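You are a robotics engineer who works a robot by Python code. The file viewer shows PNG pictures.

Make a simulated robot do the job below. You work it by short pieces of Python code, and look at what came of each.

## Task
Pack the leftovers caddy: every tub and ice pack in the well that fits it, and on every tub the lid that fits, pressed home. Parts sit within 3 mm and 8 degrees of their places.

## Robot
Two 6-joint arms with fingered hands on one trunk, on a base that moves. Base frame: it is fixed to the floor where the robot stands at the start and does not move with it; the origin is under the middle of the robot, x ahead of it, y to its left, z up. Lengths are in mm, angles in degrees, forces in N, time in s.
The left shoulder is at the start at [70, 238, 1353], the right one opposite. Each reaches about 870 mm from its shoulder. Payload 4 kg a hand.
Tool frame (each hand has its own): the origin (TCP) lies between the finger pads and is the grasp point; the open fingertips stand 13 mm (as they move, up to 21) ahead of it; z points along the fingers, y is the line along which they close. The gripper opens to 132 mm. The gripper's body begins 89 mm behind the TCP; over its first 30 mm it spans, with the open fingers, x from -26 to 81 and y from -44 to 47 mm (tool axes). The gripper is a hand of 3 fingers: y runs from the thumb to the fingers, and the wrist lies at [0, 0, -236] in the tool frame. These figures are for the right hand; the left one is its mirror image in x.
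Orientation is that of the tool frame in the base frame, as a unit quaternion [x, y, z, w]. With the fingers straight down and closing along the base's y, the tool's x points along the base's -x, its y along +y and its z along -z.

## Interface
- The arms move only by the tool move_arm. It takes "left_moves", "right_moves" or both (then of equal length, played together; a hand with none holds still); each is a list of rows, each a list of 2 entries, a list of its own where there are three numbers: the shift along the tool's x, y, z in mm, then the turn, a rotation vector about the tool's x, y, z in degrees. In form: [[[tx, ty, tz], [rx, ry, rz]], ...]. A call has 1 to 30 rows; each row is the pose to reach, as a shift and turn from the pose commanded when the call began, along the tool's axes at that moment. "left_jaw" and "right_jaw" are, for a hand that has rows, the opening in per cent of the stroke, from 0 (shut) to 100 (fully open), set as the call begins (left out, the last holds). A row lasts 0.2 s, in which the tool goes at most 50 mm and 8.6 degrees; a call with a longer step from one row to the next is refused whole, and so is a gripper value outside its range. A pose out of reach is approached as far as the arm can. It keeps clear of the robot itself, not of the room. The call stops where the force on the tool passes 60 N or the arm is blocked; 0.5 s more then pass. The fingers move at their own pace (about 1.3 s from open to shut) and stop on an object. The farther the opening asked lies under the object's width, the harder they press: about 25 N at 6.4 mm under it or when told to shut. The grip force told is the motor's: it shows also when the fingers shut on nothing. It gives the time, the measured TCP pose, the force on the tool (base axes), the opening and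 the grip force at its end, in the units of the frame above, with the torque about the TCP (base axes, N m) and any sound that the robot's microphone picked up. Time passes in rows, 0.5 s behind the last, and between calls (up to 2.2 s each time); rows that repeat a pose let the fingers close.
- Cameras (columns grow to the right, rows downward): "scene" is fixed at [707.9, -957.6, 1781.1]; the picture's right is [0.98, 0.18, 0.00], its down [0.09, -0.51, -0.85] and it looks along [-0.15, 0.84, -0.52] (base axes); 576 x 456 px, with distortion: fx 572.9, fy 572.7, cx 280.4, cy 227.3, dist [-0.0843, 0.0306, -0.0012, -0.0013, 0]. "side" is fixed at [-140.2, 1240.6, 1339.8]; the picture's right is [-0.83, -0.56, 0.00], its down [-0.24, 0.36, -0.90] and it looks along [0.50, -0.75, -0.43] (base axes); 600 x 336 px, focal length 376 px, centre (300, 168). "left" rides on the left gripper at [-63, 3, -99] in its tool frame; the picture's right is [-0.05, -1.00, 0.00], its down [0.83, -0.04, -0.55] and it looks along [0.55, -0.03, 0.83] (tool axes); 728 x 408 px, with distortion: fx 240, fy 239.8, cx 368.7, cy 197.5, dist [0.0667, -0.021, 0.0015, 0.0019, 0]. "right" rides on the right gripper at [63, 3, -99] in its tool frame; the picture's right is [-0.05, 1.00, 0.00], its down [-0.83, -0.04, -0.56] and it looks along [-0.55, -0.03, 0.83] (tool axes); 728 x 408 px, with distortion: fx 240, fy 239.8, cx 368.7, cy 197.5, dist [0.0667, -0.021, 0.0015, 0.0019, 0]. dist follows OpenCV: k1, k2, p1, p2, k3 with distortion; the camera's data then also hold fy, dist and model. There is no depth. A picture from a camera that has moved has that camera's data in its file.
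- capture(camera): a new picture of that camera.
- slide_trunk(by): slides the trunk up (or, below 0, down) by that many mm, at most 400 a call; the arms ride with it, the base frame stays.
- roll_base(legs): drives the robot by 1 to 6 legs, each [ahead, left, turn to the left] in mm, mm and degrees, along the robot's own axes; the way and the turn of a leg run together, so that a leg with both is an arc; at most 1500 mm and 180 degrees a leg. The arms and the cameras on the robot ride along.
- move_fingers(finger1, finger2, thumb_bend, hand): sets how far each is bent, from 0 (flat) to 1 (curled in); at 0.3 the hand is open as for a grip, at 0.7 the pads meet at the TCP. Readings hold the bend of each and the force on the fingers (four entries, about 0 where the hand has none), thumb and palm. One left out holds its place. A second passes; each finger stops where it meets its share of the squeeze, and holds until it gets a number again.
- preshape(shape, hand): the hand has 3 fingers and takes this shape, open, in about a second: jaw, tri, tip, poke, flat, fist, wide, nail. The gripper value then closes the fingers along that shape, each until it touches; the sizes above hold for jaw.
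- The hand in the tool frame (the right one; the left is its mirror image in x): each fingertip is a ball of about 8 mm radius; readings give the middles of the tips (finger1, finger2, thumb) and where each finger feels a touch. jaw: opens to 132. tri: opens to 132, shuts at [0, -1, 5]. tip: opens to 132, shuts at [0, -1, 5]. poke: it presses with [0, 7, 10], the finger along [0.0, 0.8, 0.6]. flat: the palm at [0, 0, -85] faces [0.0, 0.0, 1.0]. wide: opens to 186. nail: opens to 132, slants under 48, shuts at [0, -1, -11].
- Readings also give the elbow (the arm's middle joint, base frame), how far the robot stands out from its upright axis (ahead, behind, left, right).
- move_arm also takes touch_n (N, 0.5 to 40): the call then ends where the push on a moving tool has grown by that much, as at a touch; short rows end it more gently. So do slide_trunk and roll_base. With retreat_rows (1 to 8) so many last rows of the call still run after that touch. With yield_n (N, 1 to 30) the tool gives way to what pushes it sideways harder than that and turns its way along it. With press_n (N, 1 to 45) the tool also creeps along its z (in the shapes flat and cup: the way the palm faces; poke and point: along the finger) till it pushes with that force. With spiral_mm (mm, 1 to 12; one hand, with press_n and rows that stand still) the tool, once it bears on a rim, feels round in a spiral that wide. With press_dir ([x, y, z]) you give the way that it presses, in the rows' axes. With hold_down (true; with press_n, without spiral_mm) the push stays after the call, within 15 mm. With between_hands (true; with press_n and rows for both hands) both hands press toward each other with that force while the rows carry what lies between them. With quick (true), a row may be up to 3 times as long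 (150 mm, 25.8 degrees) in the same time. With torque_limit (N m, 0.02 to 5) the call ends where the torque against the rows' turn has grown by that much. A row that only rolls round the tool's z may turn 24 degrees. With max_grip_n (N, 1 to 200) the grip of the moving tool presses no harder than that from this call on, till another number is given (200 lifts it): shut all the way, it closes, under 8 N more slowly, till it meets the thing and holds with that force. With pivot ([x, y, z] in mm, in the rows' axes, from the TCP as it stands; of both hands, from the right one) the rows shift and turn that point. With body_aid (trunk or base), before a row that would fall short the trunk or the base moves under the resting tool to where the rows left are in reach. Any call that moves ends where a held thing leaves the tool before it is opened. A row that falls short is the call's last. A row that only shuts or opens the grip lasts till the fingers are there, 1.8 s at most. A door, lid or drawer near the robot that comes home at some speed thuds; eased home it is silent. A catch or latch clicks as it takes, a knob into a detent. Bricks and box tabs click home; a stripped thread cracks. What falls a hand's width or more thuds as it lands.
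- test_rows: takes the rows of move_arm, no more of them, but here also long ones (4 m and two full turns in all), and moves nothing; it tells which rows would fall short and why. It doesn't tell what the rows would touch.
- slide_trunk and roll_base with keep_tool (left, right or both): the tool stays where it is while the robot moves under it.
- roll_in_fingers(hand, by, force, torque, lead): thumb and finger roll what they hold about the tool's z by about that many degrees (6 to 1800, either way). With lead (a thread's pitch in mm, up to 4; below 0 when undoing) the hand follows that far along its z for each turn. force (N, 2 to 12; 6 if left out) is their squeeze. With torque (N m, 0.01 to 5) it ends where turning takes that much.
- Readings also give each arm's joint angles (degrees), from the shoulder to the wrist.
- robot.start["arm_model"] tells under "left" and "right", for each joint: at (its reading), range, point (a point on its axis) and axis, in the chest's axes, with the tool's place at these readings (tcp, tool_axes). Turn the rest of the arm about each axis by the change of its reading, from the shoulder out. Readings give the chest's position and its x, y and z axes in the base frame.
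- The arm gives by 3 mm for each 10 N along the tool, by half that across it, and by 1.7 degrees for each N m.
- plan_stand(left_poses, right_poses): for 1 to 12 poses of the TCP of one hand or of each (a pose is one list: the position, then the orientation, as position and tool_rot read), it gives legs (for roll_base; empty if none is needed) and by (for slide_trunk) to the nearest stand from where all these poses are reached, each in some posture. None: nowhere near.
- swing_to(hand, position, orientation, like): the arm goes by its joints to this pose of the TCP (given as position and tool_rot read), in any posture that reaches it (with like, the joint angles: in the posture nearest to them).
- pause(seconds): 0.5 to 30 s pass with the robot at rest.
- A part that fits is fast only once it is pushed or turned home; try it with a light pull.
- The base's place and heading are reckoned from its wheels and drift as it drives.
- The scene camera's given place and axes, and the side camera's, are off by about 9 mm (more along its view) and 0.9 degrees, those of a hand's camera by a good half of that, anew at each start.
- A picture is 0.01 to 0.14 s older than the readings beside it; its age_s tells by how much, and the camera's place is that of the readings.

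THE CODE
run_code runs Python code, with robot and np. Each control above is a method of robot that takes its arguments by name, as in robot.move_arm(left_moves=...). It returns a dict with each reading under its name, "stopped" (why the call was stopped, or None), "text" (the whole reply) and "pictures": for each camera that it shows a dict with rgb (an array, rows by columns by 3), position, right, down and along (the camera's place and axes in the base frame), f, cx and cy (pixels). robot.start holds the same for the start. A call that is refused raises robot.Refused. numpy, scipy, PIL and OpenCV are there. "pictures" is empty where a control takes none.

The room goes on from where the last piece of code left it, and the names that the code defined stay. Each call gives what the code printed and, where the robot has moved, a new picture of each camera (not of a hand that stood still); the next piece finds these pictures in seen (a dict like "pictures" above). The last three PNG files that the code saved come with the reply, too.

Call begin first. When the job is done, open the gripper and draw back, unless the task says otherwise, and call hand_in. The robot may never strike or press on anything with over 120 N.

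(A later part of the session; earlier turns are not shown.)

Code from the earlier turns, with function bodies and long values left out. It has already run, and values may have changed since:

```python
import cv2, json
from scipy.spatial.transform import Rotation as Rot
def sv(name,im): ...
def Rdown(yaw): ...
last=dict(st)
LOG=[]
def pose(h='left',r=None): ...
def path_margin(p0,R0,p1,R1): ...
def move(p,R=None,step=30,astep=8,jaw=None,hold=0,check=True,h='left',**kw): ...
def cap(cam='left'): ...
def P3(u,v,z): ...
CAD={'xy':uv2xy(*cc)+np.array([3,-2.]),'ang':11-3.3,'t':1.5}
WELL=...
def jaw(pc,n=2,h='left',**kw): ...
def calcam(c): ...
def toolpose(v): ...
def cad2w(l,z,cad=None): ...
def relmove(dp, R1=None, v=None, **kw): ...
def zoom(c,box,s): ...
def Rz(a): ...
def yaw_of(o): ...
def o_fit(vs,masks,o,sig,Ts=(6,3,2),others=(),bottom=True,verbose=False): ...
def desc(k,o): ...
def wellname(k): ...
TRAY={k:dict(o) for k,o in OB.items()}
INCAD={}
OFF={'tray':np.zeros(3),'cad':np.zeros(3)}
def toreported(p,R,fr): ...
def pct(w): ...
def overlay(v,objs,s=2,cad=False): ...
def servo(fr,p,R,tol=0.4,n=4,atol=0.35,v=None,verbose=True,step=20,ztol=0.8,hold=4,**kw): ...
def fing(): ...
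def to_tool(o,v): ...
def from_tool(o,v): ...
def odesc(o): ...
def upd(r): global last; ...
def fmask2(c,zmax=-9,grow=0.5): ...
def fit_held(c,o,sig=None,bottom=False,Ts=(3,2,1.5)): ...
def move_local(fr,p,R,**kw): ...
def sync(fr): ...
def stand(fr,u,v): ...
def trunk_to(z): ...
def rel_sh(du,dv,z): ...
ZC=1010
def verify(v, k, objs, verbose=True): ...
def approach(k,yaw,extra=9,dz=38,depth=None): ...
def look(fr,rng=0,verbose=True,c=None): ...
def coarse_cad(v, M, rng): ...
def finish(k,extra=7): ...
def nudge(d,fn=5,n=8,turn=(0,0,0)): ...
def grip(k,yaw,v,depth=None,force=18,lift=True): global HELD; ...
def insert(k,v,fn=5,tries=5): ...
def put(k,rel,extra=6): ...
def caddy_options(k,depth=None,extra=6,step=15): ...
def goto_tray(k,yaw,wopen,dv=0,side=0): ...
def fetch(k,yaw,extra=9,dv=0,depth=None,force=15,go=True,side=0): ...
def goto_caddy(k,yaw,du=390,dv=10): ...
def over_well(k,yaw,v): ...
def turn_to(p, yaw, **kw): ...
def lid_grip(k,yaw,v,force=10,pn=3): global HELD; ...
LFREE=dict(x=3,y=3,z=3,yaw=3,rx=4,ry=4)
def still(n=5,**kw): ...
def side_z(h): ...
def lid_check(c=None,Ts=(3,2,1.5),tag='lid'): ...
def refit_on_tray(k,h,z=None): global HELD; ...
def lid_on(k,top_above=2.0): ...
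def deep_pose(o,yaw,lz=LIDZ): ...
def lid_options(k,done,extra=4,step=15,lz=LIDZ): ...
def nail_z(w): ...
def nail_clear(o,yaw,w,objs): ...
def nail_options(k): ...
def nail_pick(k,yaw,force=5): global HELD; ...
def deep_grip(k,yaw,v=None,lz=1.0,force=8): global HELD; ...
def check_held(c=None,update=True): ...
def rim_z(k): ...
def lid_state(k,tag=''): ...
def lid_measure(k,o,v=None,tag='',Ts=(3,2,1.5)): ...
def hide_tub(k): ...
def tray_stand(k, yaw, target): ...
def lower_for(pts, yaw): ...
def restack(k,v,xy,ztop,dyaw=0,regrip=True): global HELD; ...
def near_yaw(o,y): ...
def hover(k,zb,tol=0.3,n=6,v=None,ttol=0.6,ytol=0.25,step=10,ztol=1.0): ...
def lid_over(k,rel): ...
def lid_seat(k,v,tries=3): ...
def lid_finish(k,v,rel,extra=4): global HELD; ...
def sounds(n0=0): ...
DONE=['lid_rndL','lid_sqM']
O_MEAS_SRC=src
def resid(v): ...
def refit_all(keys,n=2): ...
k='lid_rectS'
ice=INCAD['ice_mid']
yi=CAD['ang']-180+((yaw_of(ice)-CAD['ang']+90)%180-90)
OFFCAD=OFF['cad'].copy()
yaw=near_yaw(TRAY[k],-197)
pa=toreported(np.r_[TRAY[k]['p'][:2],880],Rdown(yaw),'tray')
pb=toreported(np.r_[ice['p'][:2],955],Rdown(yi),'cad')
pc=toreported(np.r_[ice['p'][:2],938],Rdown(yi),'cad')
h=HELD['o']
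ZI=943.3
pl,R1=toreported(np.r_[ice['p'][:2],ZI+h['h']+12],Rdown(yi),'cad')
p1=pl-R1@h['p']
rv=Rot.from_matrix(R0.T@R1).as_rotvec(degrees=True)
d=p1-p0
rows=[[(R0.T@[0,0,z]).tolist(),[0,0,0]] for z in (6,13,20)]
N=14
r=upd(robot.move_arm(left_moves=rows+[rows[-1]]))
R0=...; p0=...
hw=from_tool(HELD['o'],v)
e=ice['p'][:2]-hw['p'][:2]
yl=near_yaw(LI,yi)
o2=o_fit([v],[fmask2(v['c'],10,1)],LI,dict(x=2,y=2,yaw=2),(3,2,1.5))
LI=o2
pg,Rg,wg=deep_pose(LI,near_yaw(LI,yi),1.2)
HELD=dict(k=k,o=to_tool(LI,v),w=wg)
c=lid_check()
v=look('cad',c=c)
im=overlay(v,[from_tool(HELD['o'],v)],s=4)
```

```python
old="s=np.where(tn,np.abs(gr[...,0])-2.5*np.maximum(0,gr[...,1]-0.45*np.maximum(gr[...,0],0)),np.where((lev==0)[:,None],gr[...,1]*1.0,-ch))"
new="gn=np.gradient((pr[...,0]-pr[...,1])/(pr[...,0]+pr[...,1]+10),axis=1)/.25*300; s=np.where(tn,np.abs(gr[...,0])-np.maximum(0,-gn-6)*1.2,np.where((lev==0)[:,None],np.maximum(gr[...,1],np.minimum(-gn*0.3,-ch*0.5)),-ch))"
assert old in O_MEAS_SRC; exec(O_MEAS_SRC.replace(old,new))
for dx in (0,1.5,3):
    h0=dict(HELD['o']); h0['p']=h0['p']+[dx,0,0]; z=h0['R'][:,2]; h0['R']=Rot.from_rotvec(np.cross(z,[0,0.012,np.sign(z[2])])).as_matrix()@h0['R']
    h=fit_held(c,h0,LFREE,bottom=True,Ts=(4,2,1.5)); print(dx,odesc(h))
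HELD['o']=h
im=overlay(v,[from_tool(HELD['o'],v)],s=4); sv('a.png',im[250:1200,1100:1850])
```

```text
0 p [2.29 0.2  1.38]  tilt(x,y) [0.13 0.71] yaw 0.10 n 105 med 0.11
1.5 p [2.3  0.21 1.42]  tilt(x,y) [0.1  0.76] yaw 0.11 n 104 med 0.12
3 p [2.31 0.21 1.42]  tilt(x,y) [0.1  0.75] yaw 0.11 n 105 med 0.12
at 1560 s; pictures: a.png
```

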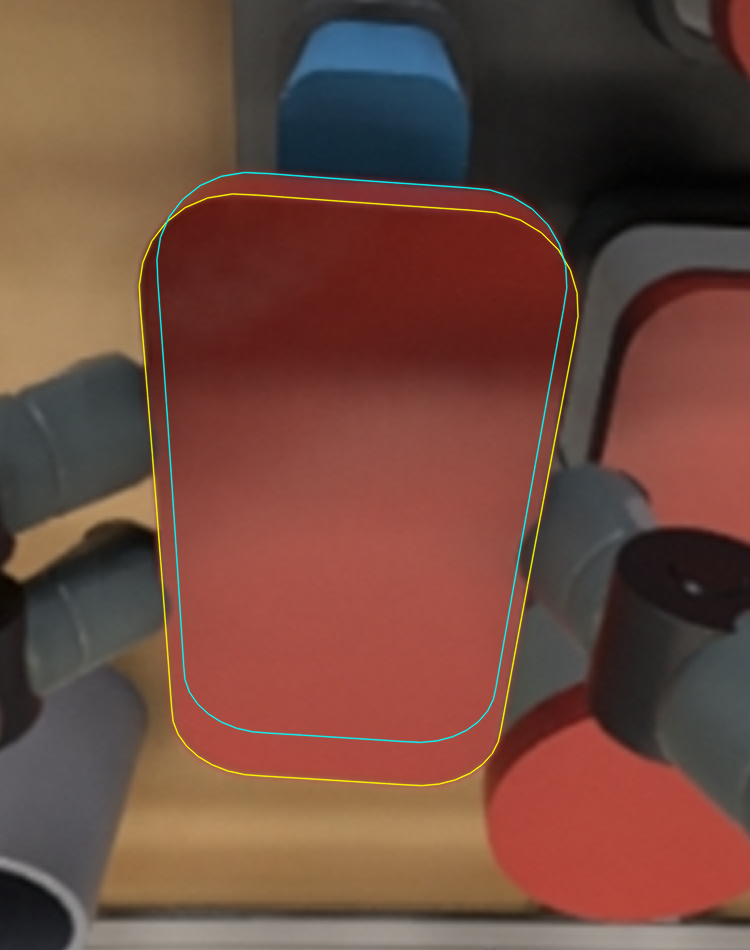

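```python
sync('cad'); print(lid_options(k,DONE))
v=lid_over(k,-270)
print(odesc(HELD['o']))
sv('a.png',overlay(v,[o for kk,o in INCAD.items() if o.get('use')]+[from_tool(HELD['o'],v)]))
im=overlay(v,[from_tool(HELD['o'],v)],s=4); sv('b.png',im[250:1200,1000:1950])
```

```text
[(-270, 4.5, 'lid_rndS'), (-90, -2.9, 'lid_rectL')]
   lid p [2.38 0.12 0.89]  tilt(x,y) [0.3  0.72] yaw 0.08 n 97 med 0.09 edge z f/t [1.16, 0.59] w 40.9
look cad [-183.54   85.4    16.27   -0.06   -0.07   -0.07] n 331 med 0.12
  clearance (3.0, 'lid_rndS')
  hover err [-1.01  1.07] zb 975.81 [-0.87 -0.88 -0.06] n 374 med 0.15
  hover err [-0.4   0.27] zb 955.21 [-1.08 -1.38 -0.04] n 378 med 0.18
  hover err [ 0.29 -0.01] zb 955.32 [-1.27 -0.44 -0.04] n 386 med 0.18
  hover err [-0.9   0.56] zb 955.79 [ 0.32 -0.1  -0.05] n 373 med 0.18
  hover err [-0.9   0.56] zb 955.79 [ 0.32 -0.1  -0.05] n 373 med 0.18
  hover err [-0.26 -0.16] zb 932.55 [ 0.56  0.14 -0.13] n 391 med 0.22
p [ 2.34 -0.34  1.13]  tilt(x,y) [ 1.07 -0.15] yaw 0.01 n 106 med 0.08
at 1574 s; pictures: scene, right, left, side, a.png, b.png
```

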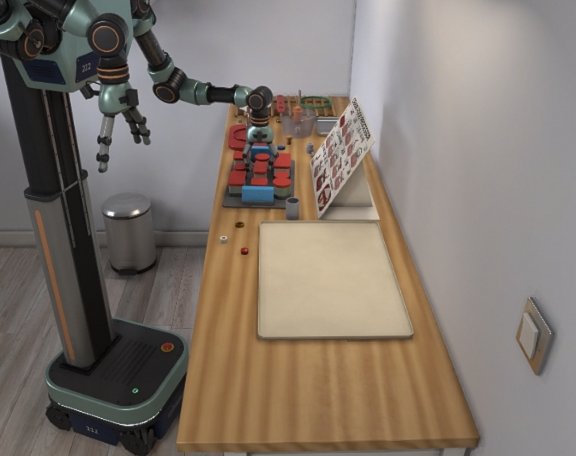

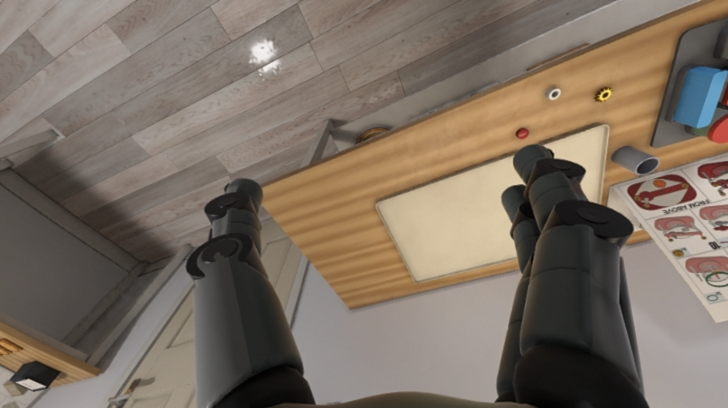

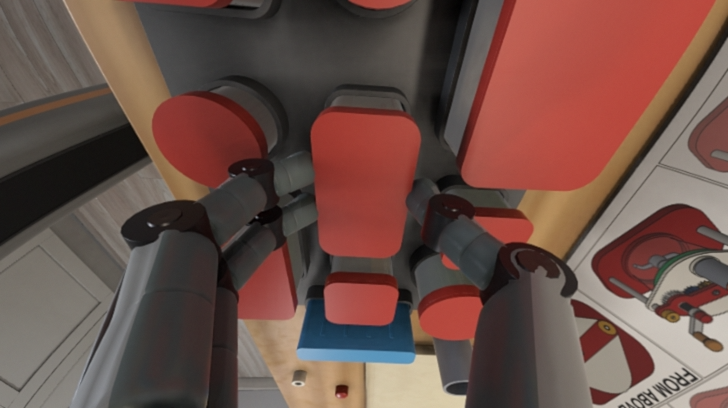

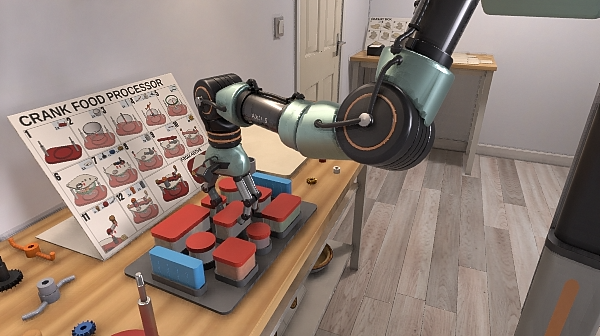

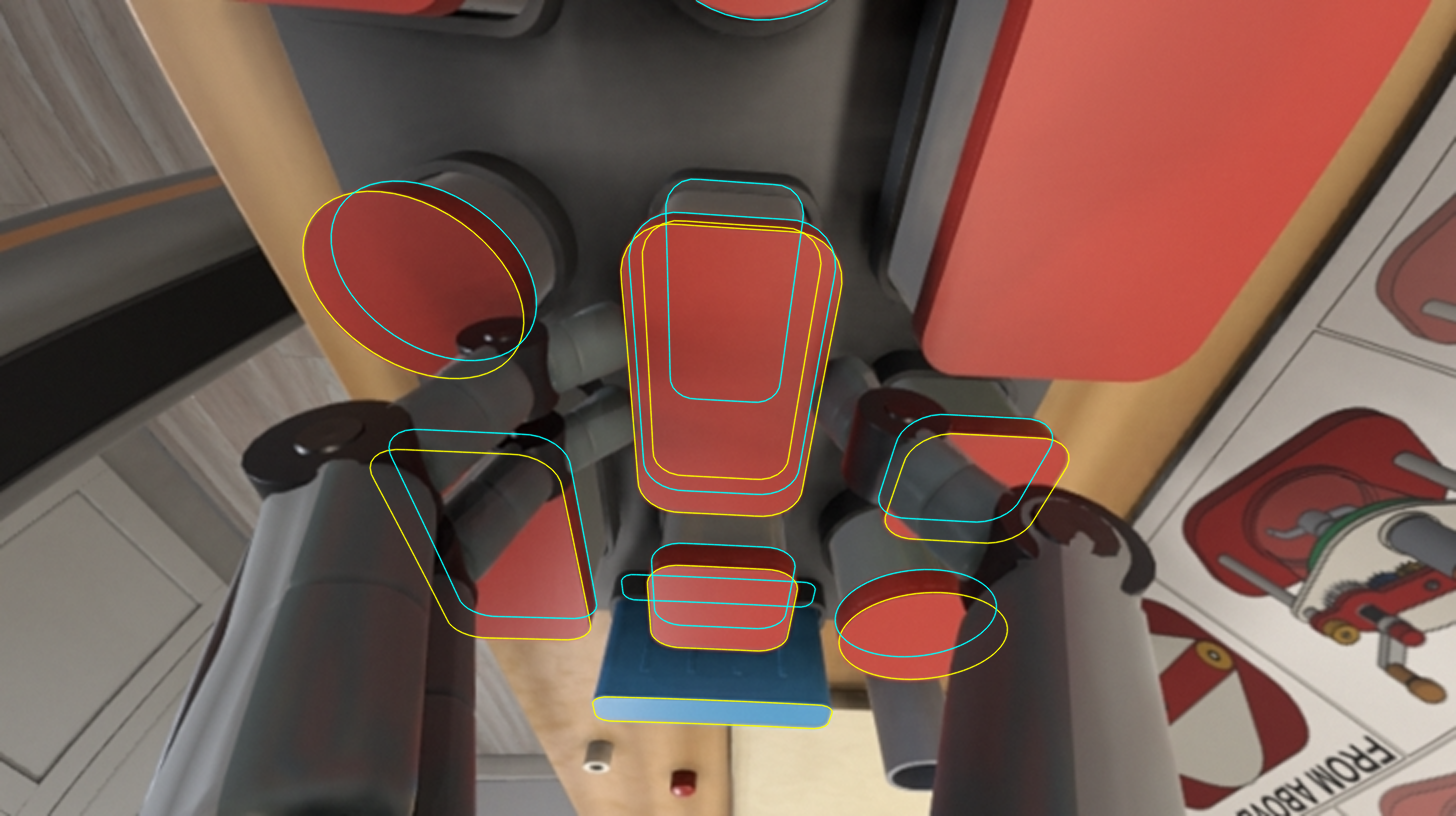

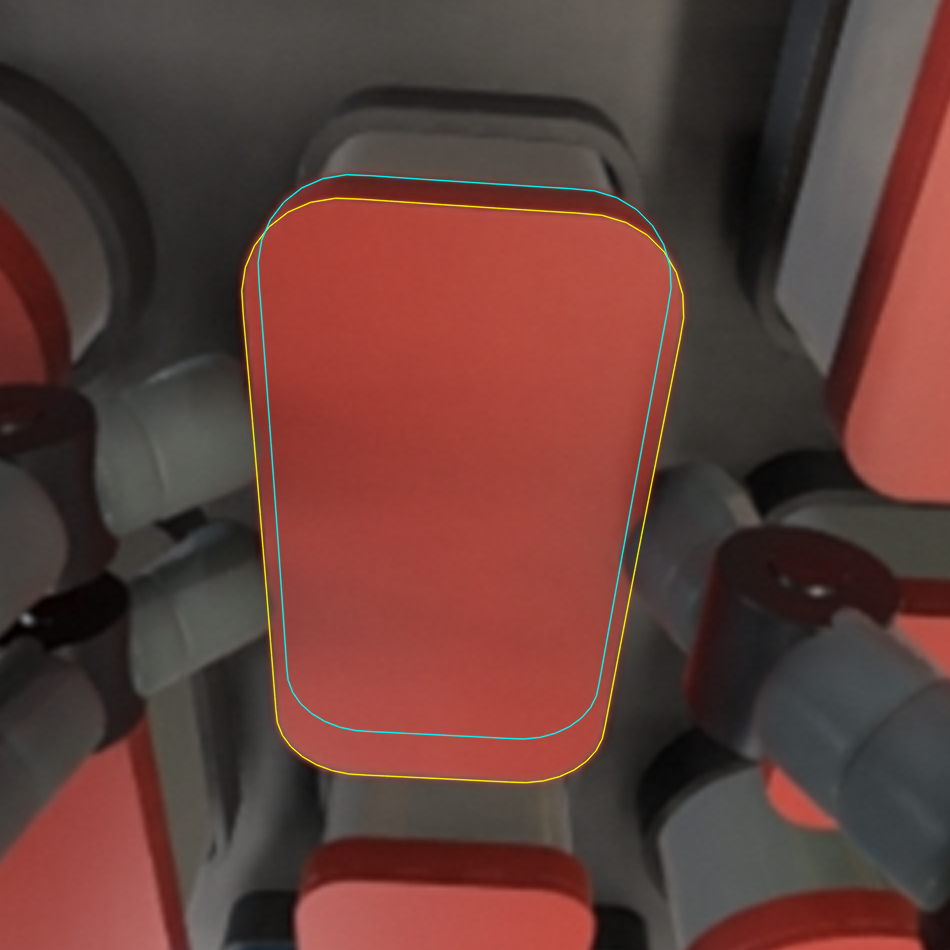

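```python
n0=len(LOG)
v,ok=lid_seat(k,v,tries=2); print(ok)
if ok:
    v=lid_finish(k,v,-270,extra=3); DONE.append(k)
    print('off well',INCAD[k]['p'][:2]-cad2w(WELL[wellname(k)]['c'],0)[:2])
sounds(n0); resid(v)
sv('a.png',overlay(v,[o for kk,o in INCAD.items() if o.get('use')]))
```

```text
3N err [0.03 0.73] top-rim 3.25 tilt/turn [ 0.2  -0.02 -0.15] edge z [0.96, 1.13] F [0.01, 0.23, 0.04] [0.8, 0.6, 1.6] T [0.01, 0.02, 0.02] gf 8.1 n 106
   7N err [-0.05  0.8 ] top-rim 2.96 tilt/turn [ 0.29  0.47 -0.22] edge z [-0.56, -0.68] F [-0.17, -0.11, 5.18] [-0.1, 0.2, 7.7] T [0.02, 0.0, -0.03] gf 7.7 n 106
True
  >> heard: snap
   released off tub [ 0.65 -0.14] top-rim 3.10 tilt [-0.06  0.09] n 109 med 0.07 tcp z 951.10 F [-0.27, -0.08, 0.35] ff [0.1, 0.0, 0.0, 0.0, 0.1, 0.0] w 50.0
   18N at 0 off tub [ 0.94 -0.19] top-rim 3.04 tilt [0.23 0.09] n 66 med 0.06 tcp z 945.72 F [-2.01, 1.23, 16.14] ff [6.1, 7.4, 0.0, 0.0, 6.4, 0.0] w 15.3
   18N at -14 off tub [ 0.84 -0.15] top-rim 3.31 tilt [ 0.26 -0.14] n 66 med 0.06 tcp z 945.91 F [-1.39, 2.35, 16.06] ff [2.8, 7.6, 0.1, 0.0, 7.4, 0.1] w 14.0
   18N at 14 off tub [ 0.99 -0.32] top-rim 3.10 tilt [0.85 0.07] n 57 med 0.06 tcp z 945.71 F [-1.14, 1.4, 15.91] ff [7.7, 5.0, 0.0, 0.0, 4.9, 0.0] w 15.5
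   final off tub [ 0.92 -0.21] top-rim 3.16 tilt [0.3  0.04] n 94 med 0.06 tcp z 971.48 F [-0.01, 0.08, -0.07] ff [0.0, 0.1, 0.1, 0.1, 0.1, 0.0] w 75.6
off well [0.03 0.12]
1665 None heard: snap
ice_mid 92 med abs 0.21 mean -0.03
lid_rndL 41 med abs 0.27 mean -0.15
lid_sqM 74 med abs 0.20 mean -0.08
lid_rectM 47 med abs 0.16 mean 0.11
lid_rectL 61 med abs 0.17 mean 0.19
lid_rndS 52 med abs 0.17 mean 0.08
lid_sqS 25 med abs 0.55 mean 0.21
lid_rectS 81 med abs 0.05 mean -0.00
plate 25 med abs 0.19 mean 0.08
at 1602 s; pictures: scene, left, side, a.png
```

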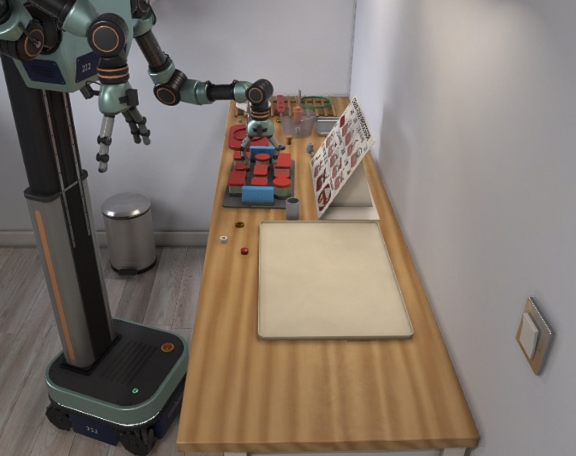

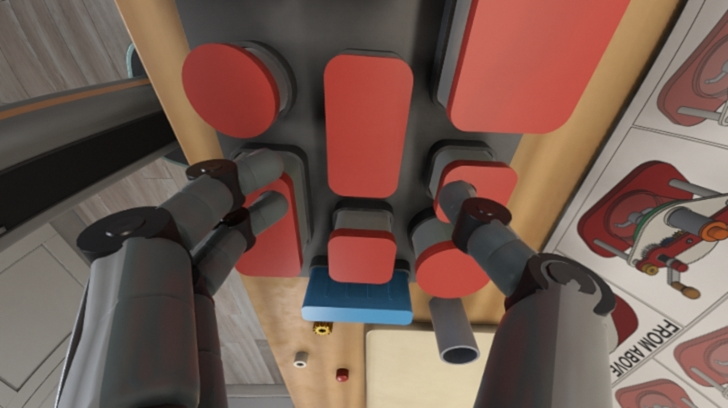

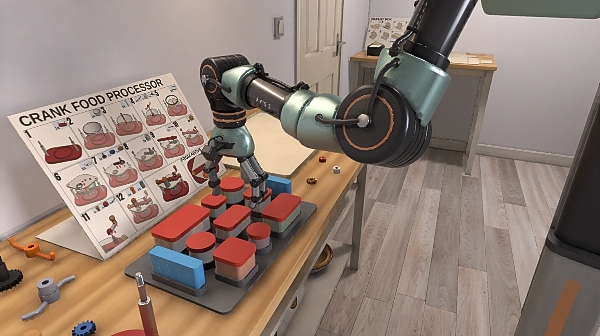

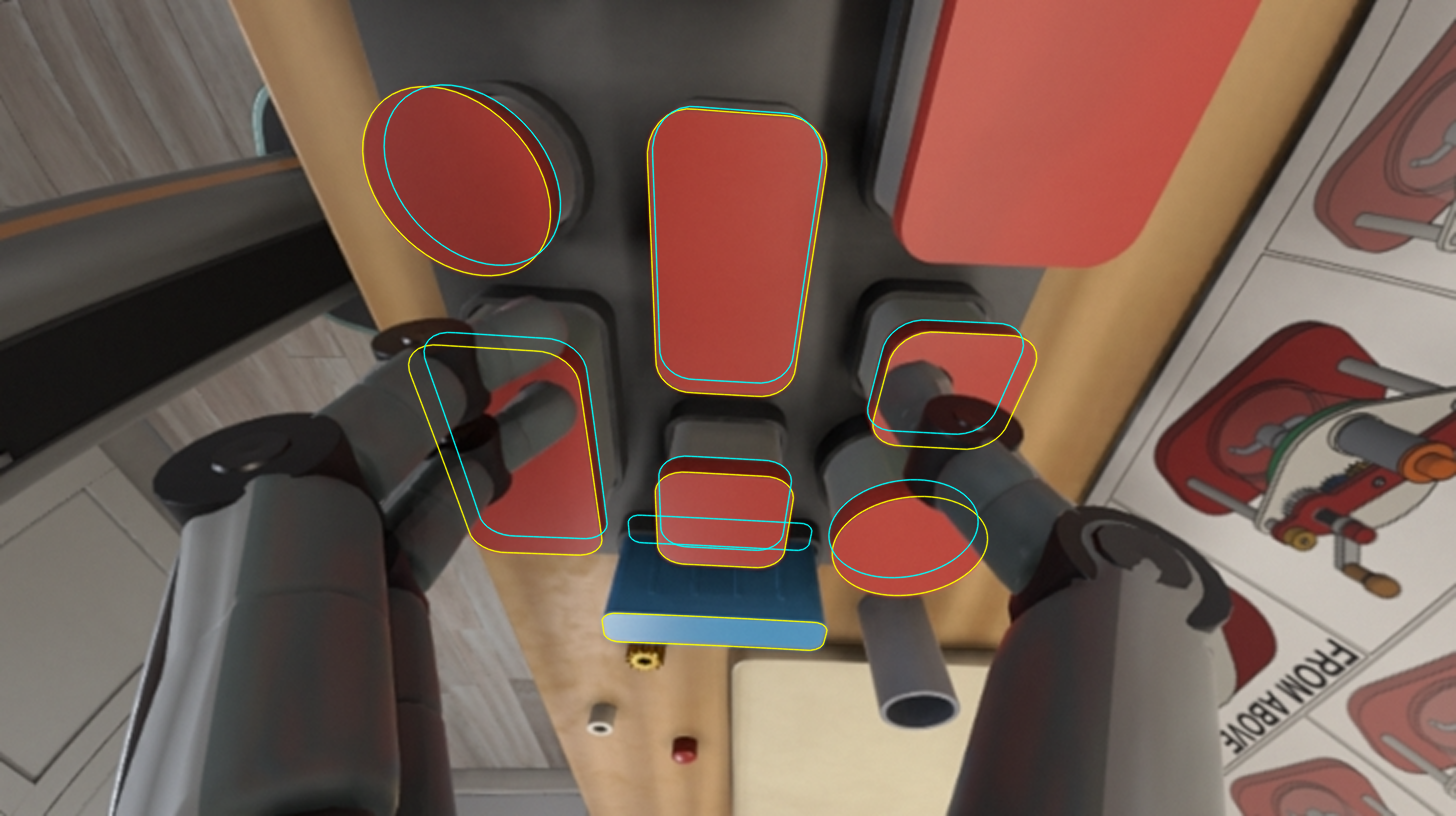

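```python
def survey(spots):
    VS=[]
    for (u,vv,z,rel) in spots:
        pr,_=toreported(P3(u,vv,z),np.eye(3),'cad')
        turn_to(pr,CAD['ang']+rel-OFF['cad'][2]); still(2)
        v=look('cad',rng=5); VS.append(v)
    return VS
def report(VS):
    for kk,o in INCAD.items():
        if o['kind']=='tub': continue
        oth=[oo for k2,oo in INCAD.items() if wellname(k2)!=wellname(kk)]
        o2=o_fit(VS,[fmask2(x['c'],10,1.5) for x in VS],o,dict(x=2,y=2,z=3,yaw=2,rx=3,ry=3),(3,2,1.5),oth,bottom=o['kind']=='lid'); o2.pop('ms')
        wn=wellname(kk); per={'sq':90,'rect':180,'rnd':1}[o['shape']]; y0=CAD['ang']+(90 if wn.startswith('rect') else 0)
        dy=(yaw_of(o2)-y0+per/2)%per-per/2 if per>1 else 0
        print('%-10s'%kk,'off well',o2['p'][:2]-cad2w(WELL[wn]['c'],0)[:2],'top %.1f'%o2['p'][2],('over rim %.1f'%(o2['p'][2]-rim_z(kk))) if o['kind']=='lid' else '','tilt',np.degrees(o2['R'][:2,2]),'turn %.1f'%dy,'n',o2['n'],'med %.2f'%o2['med'])
p=pose()[0]; move(np.r_[p[:2],ZC],jaw=100)
VS=survey([(470,690,ZC,-270),(450,720,ZC,-180),(430,630,ZC,-180),(470,720,ZC,-90),(480,720,ZC,0)])
report(VS)
sv('a.png',np.vstack([np.hstack([VS[0]['rgb'],VS[1]['rgb']]),np.hstack([VS[3]['rgb'],VS[4]['rgb']])]))
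sounds()
```

```text
look cad [-182.67   84.18   16.18    0.41   -0.04   -0.11] n 679 med 0.14
look cad [-182.59   83.31   16.19   -0.81   -0.01    0.15] n 773 med 0.19
look cad [-184.6    84.94   16.17   -0.16    0.13   -0.01] n 948 med 0.16
look cad [-182.87   83.98   16.14   -1.01    0.15    0.15] n 625 med 0.13
look cad [-182.53   84.05   16.22    0.91   -0.01    0.16] n 844 med 0.17
ice_mid    off well [-0.82 -0.49] top 943.2  tilt [ 0.2  -0.14] turn -0.3 n 301 med 0.07
ice_far    off well [-0.92  0.18] top 943.4  tilt [0.01 0.15] turn 0.7 n 273 med 0.08
lid_rndL   off well [ 0.26 -1.32] top 939.4 over rim 3.0 tilt [ 0.1  -0.01] turn 0.0 n 314 med 0.07
lid_sqM    off well [ 0.02 -0.02] top 935.8 over rim 3.4 tilt [0.13 0.14] turn -0.1 n 367 med 0.09
lid_rndM   off well [0.26 1.43] top 935.8 over rim 3.4 tilt [ 0.06 -0.46] turn 0.0 n 301 med 0.06
lid_sqL    off well [0.15 1.52] top 939.7 over rim 3.3 tilt [-0.06 -0.03] turn 0.0 n 432 med 0.11
lid_rectM  off well [-0.2  -0.45] top 935.7 over rim 3.3 tilt [-0.21 -0.11] turn -0.0 n 521 med 0.09
lid_rectL  off well [ 0.22 -0.49] top 939.4 over rim 3.0 tilt [0.24 0.21] turn 0.3 n 609 med 0.11
lid_rndS   off well [0.31 0.55] top 931.8 over rim 3.4 tilt [ 0.   -0.51] turn 0.0 n 347 med 0.09
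lid_sqS    off well [0.66 0.12] top 931.5 over rim 3.1 tilt [0.15 0.43] turn 0.2 n 370 med 0.08
lid_rectS  off well [0.08 0.25] top 931.8 over rim 3.4 tilt [-0.16  0.01] turn -0.2 n 551 med 0.09
909 None heard: snap
1006 None heard: snap
1081 None heard: snap
1188 None heard: snap
1311 None heard: snap
1403 None heard: snap
1509 None heard: snap
1586 None heard: snap
1665 None heard: snap
at 1618 s; pictures: scene, left, side, a.png
```

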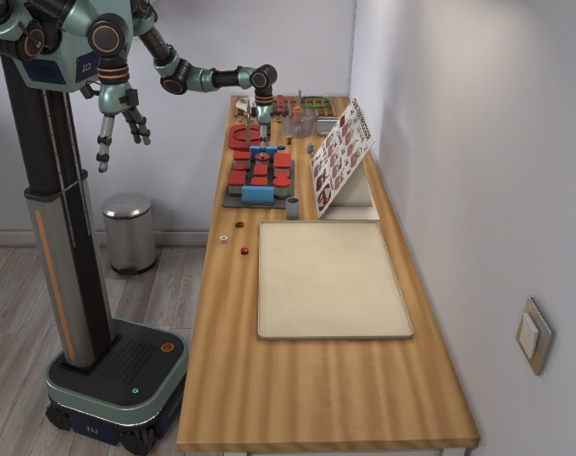

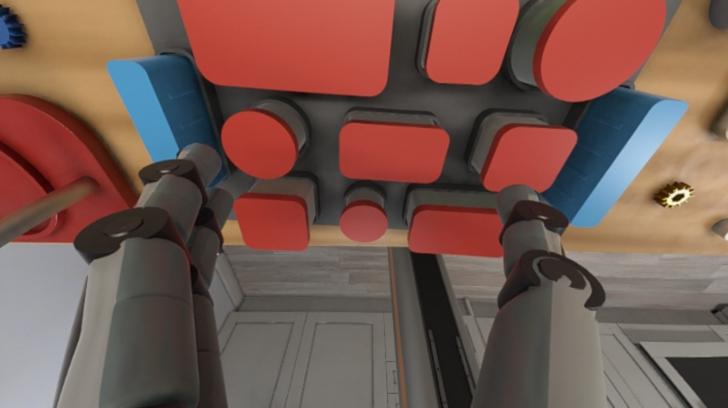

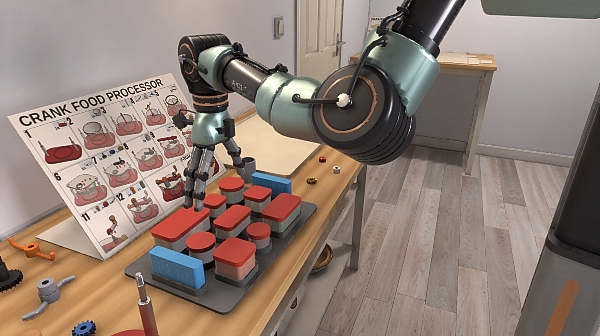

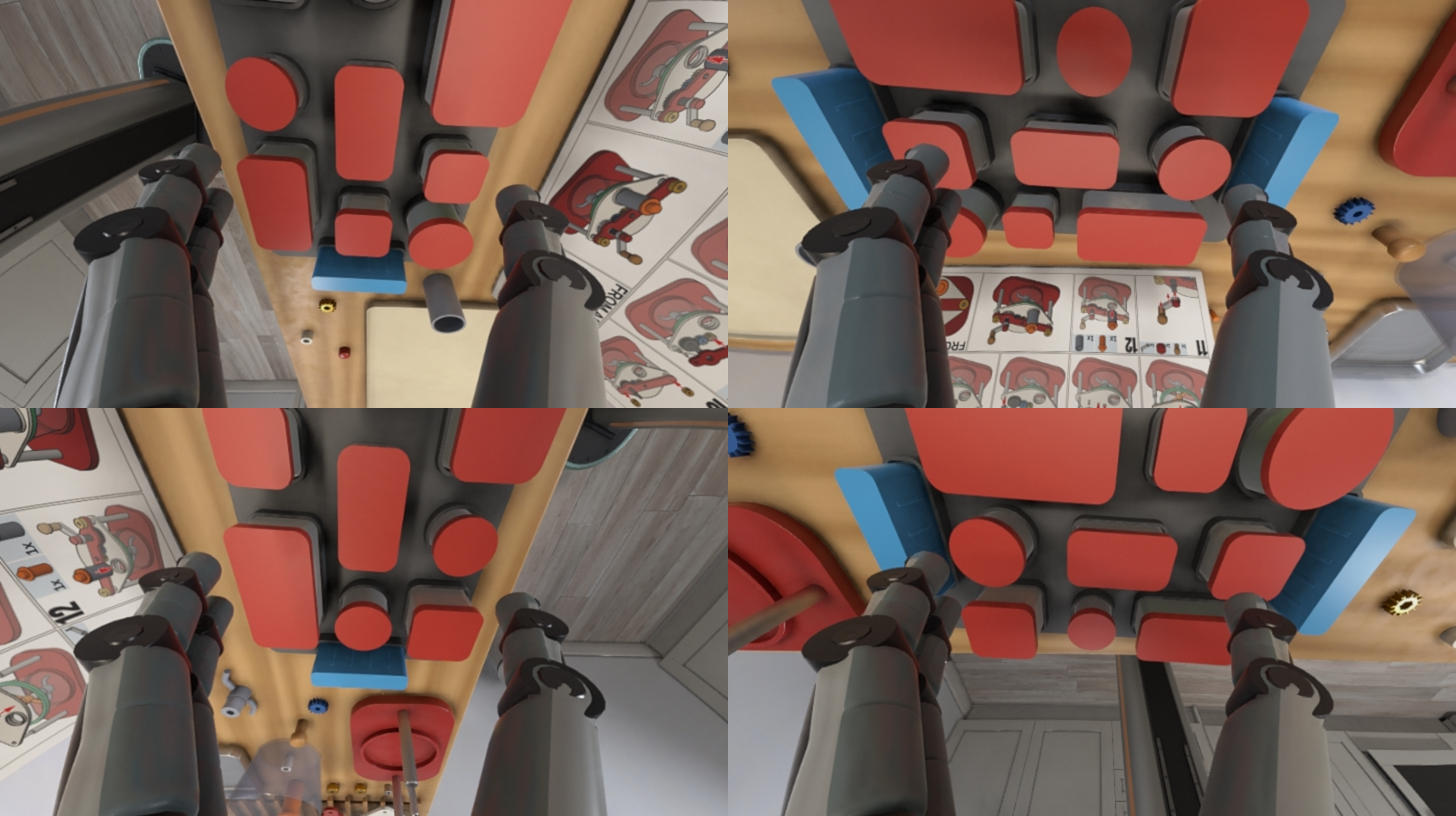

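```python
k='lid_sqL'; lo=INCAD[k]; yl=near_yaw(lo,CAD['ang']-180); lo=dict(lo,R=Rz(yaw_of(lo)))
pg,Rg,wg=deep_pose(lo,yl,0.5)
pr,_=toreported(np.r_[pg[:2],ZC],np.eye(3),'cad')
pm,_=toreported(P3(440,740,ZC),np.eye(3),'cad')
turn_to(pm,-90+CAD['ang']-OFF['cad'][2],jaw=pct(wg+7)); turn_to(pr,yl-OFF['cad'][2])
v=look('cad',rng=5)
v=servo('cad',pg+[0,0,20],Rg,tol=0.8,atol=.5,n=3,ztol=2,hold=3,v=v,step=12)
v=servo('cad',pg,Rg,tol=0.6,atol=.8,n=3,ztol=0.8,step=4,v=v,touch_n=3)
upd(robot.pause(seconds=1.5)); print('free',last.get('left_mean force'))
jaw(pct(wg-12),6,max_grip_n=8); fing()
lo=INCAD.pop(k); HELD=dict(k=k,o=to_tool(lo,v),w=wg,xy=cad2w(WELL['sqL']['c'],0)[:2],ang=CAD['ang'])
v,e,z,a=lid_state(k,'gripped'); c0=v['c']
relmove([0,0,4.5],step=1.5,hold=2)
upd(robot.pause(seconds=2)); print('lifted',last.get('left_mean force'))
v,e,z,a=lid_state(k,'lifted'); c1=v['c']
sv('a.png',np.vstack([zoom(c0,(280,80,460,160),7),zoom(c1,(280,80,460,160),7)]))
```

```text
look cad [-183.72   82.55   16.09    0.66   -0.06    0.06] n 647 med 0.16
  servo err [ -0.46   1.36 -49.1 ] [-0.02 -0.    0.18] n 647 med 0.16
  servo err [ 1.01 -0.44 -0.31] [-0.09 -0.19  0.06] n 512 med 0.16
  servo err [-0.01 -0.46  0.58] [-0.1  -0.2   0.04] n 506 med 0.16
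  servo err [ -0.01  -0.46 -19.42] [-0.1  -0.2   0.04] n 506 med 0.16
  servo err [-0.64  1.86 -1.78] [ 0.24  0.3  -0.04] n 490 med 0.18
  servo err [-0.31  0.02  0.11] [-0.26  0.16 -0.03] n 478 med 0.18
free [-0.06, 0.02, 0.15]
  w 54.1 gf 8.3 ff [3.8, 3.9, 0.1, 0.0, 7.3, 0.0] touch [[-10.8, 29.2, 4.8], [11.4, 28.8, 5.1], [-0.1, -29.1, 2.8]] F [0.8, -0.1, 0.7] tips [[-10.9, 35.1, 4.7], [11.8, 36.0, 4.9], [-0.7, -36.7, 3.8]]
   gripped err [-0.68 -0.02] top-rim 3.17 tilt/turn [-0.69 -0.28 -0.71] edge z [-0.03, -0.11] F [0.07, -0.14, 0.26] [0.8, -0.1, 0.7] T [0.0, -0.03, 0.03] gf 8.3 n 106
lifted [-0.02, -0.14, -1.17]
   lifted err [-0.35 -1.69] top-rim 6.49 tilt/turn [-0.08 -0.41  0.21] edge z [0.04, 0.03] F [-0.02, -0.14, -1.17] [-0.7, 0.5, -0.8] T [-0.01, 0.03, 0.03] gf 8.0 n 105
at 1638 s; pictures: scene, left, side, a.png
```

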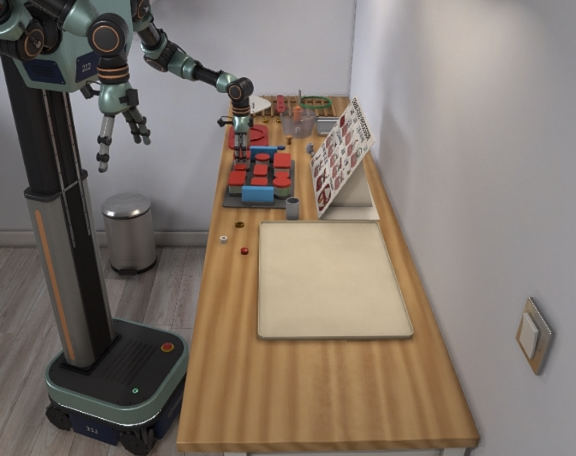

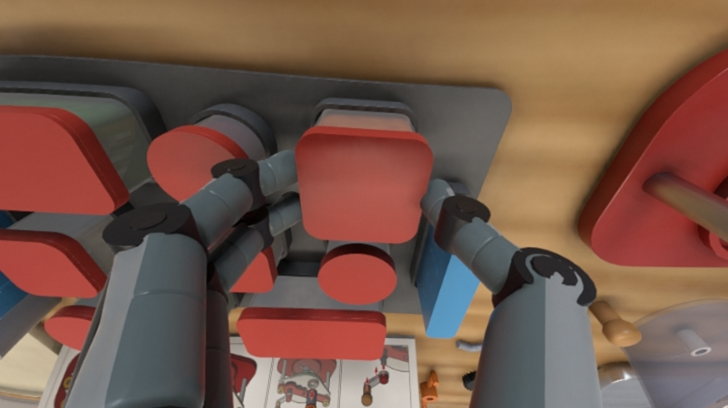

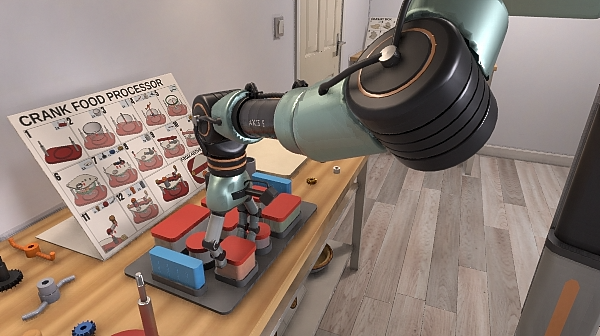

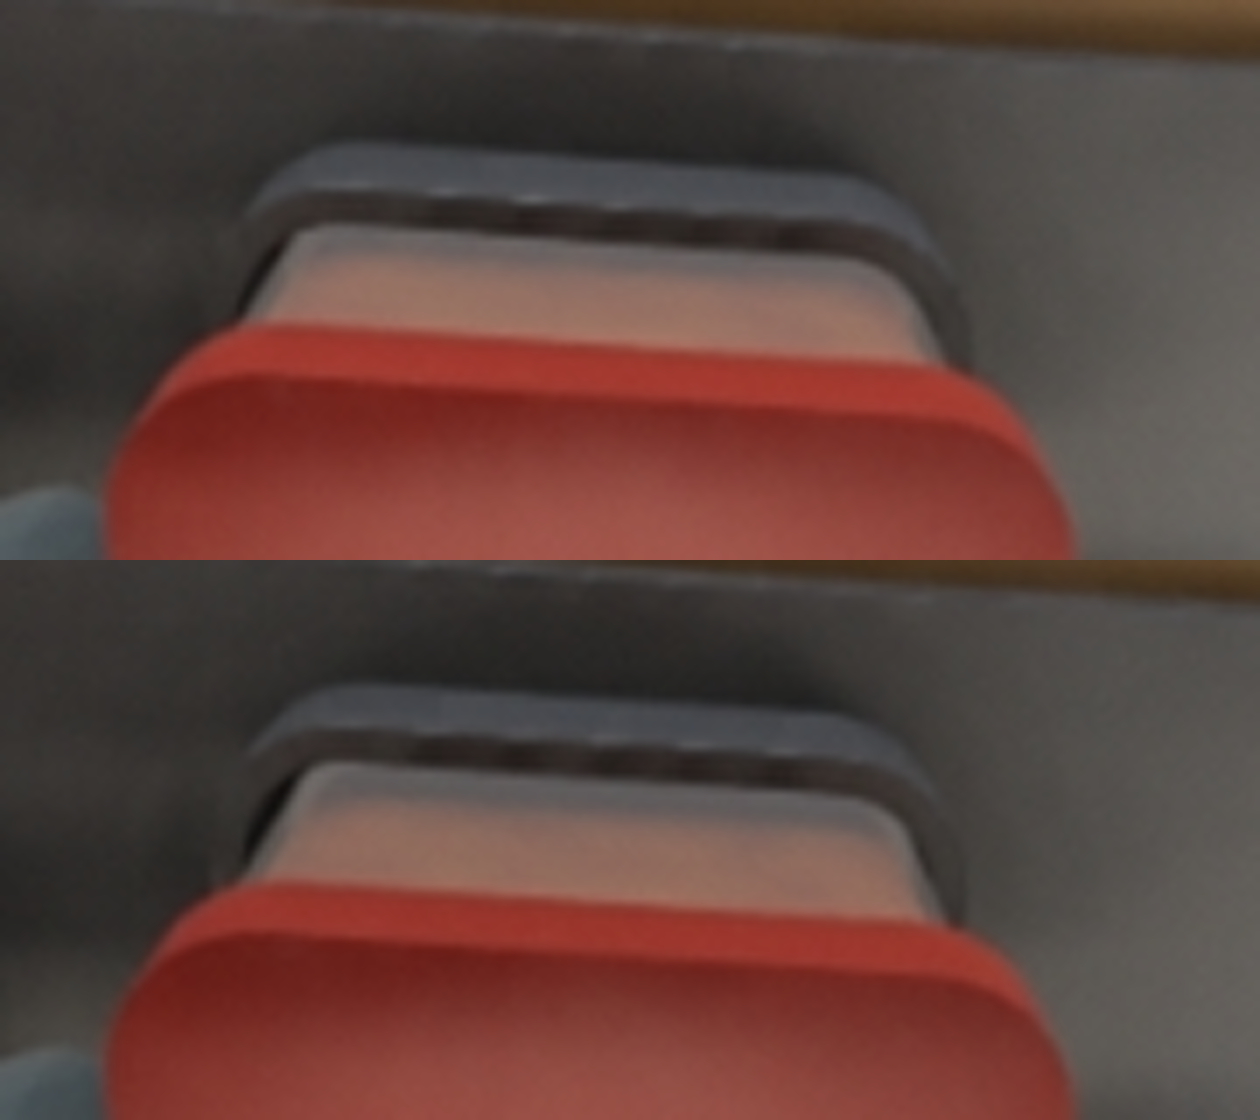

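```python
n0=len(LOG)
p0,R0=toolpose(v)
upd(robot.move_arm(left_moves=[[(R0.T@np.r_[e+[0,-0.5],0]).tolist(),[0,0,0]]]*3))
still(8,press_n=3); v,e,z,a=lid_state(k,'down')
lo=from_tool(HELD['o'],v)
jaw(pct(HELD['w']+5),4); HELD=None; relmove([0,0,30],step=6,hold=1)
lo,v=lid_measure(k,lo,tag='released'); INCAD[k]=dict(lo,use=True)
print('off well',lo['p'][:2]-cad2w(WELL['sqL']['c'],0)[:2]); sounds(n0)
p=pose()[0]; move(np.r_[p[:2],ZC],jaw=100)
VS=survey([(440,740,ZC,-180),(430,630,ZC,-180),(470,690,ZC,-90)])
report(VS)
```

```text
down err [-1.03  1.35] top-rim 3.10 tilt/turn [-0.71 -0.33 -0.71] edge z [-0.65, -0.7] F [-0.12, 0.41, 1.45] [0.2, 1.3, 3.7] T [0.02, 0.0, -0.01] gf 7.8 n 104
   released off tub [ 0.17 -0.25] top-rim 3.41 tilt [-0.18 -0.05] n 97 med 0.10 tcp z 966.75 F [0.18, 0.07, 1.15] ff [0.0, 0.0, 0.1, 0.1, 0.1, 0.0] w 64.1
off well [-0.16  0.15]
look cad [-183.3    85.03   16.04    0.33    0.03    0.02] n 807 med 0.18
look cad [-183.14   85.03   16.1     1.27    0.09    0.07] n 931 med 0.18
look cad [-183.45   82.84   16.17   -0.48    0.02    0.02] n 660 med 0.16
ice_mid    off well [-0.95 -0.42] top 943.3  tilt [ 0.34 -0.14] turn -0.4 n 120 med 0.07
ice_far    off well [-0.88  0.29] top 943.4  tilt [ 0.26 -0.03] turn 1.0 n 220 med 0.08
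lid_rndL   off well [-0.07 -1.22] top 939.7 over rim 3.3 tilt [ 0.12 -0.23] turn 0.0 n 140 med 0.06
lid_sqM    off well [-0.06  0.1 ] top 935.8 over rim 3.4 tilt [0.17 0.18] turn -0.3 n 146 med 0.12
lid_rndM   off well [0.24 1.36] top 935.9 over rim 3.5 tilt [ 0.1  -0.37] turn 0.0 n 229 med 0.07
lid_rectM  off well [-0.23 -0.38] top 935.7 over rim 3.3 tilt [-0.39 -0.02] turn -0.0 n 319 med 0.08
lid_rectL  off well [ 0.2  -0.53] top 939.6 over rim 3.2 tilt [0.04 0.32] turn 0.2 n 424 med 0.14
lid_rndS   off well [0.32 0.63] top 931.8 over rim 3.4 tilt [-0.06 -0.91] turn 0.0 n 201 med 0.06
lid_sqS    off well [0.64 0.16] top 931.7 over rim 3.3 tilt [ 0.37 -0.1 ] turn 0.3 n 255 med 0.10
lid_rectS  off well [0.07 0.38] top 931.9 over rim 3.5 tilt [-0.39  0.17] turn -0.3 n 344 med 0.10
lid_sqL    off well [-0.19  0.08] top 939.7 over rim 3.3 tilt [-0.11 -0.02] turn -0.1 n 316 med 0.11
at 1654 s; pictures: scene, left, side
```

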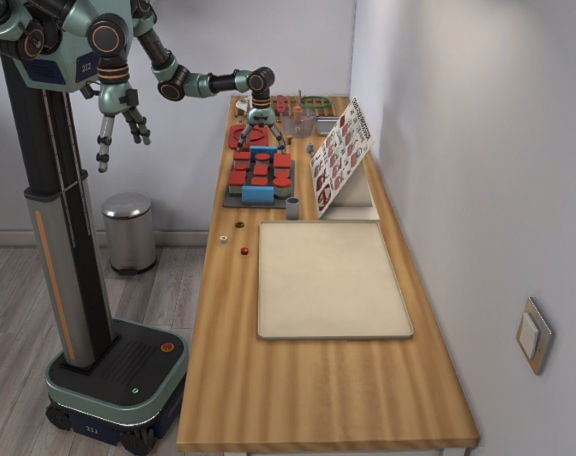

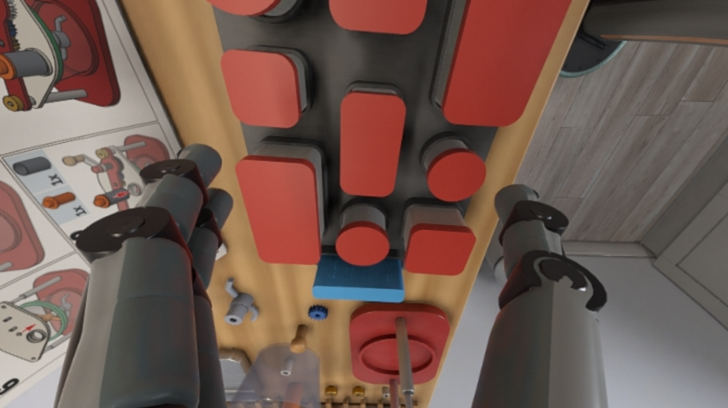

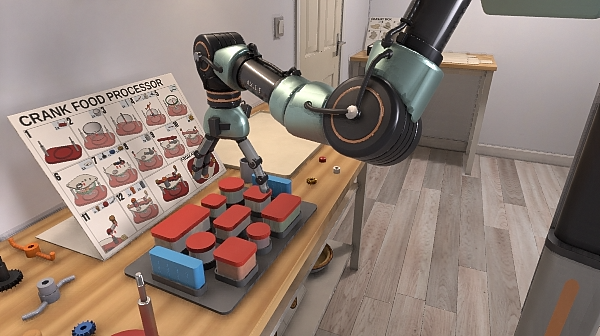

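```python
p=pose()[0]; move(np.r_[p[:2],1050],jaw=100)
move(rel_sh(300,10,1060))
stand('cad',5,620)
upd(robot.pause(seconds=2))
print(last['left_position'],last['left_grip_width'],last['right_position'],last['right_grip_width'])
a=cap('scene')['rgb']; b=cap('side')['rgb']; a0=robot.start['pictures']['scene']['rgb']; b0=robot.start['pictures']['side']['rgb']
Z=lambda im,box,s: cv2.resize(im[box[1]:box[3],box[0]:box[2]],None,fx=s,fy=s,interpolation=cv2.INTER_CUBIC)
sv('a.png',np.hstack([Z(a0,(200,85,430,350),3),Z(a,(200,85,430,350),3)]))
sv('b.png',np.vstack([Z(b0,(0,90,400,336),2.6),Z(b,(0,90,400,336),2.6)]))
print('largest wrist force in the log: %.1f N'%max(np.linalg.norm(l['left_wrist_force']) for l in LOG if 'left_wrist_force' in l))
print([l['stopped'] for l in LOG if l.get('stopped')])
```

```text
[313.2, 594.0, 1058.5] 131.5 [67.3, -71.2, 1297.6] 132.0
largest wrist force in the log: 31.9 N
["stopped in row 14 (left hand): the force on the tool changed by as much as was asked; the commanded pose now lies on the row's line, as far along as the tool got", "stopped in row 6 (left hand): the force on the tool changed by as much as was asked; the commanded pose now lies on the row's line, as far along as the tool got", "stopped in row 4 (left hand): the force on the tool changed by as much as was asked; the commanded pose now lies on the row's line, as far along as the tool got", 'stopped in row 3 (left hand): the held thing left the tool; the commanded pose is now the measured one']
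at 1660 s; pictures: scene, right, left, side, a.png, b.png
```

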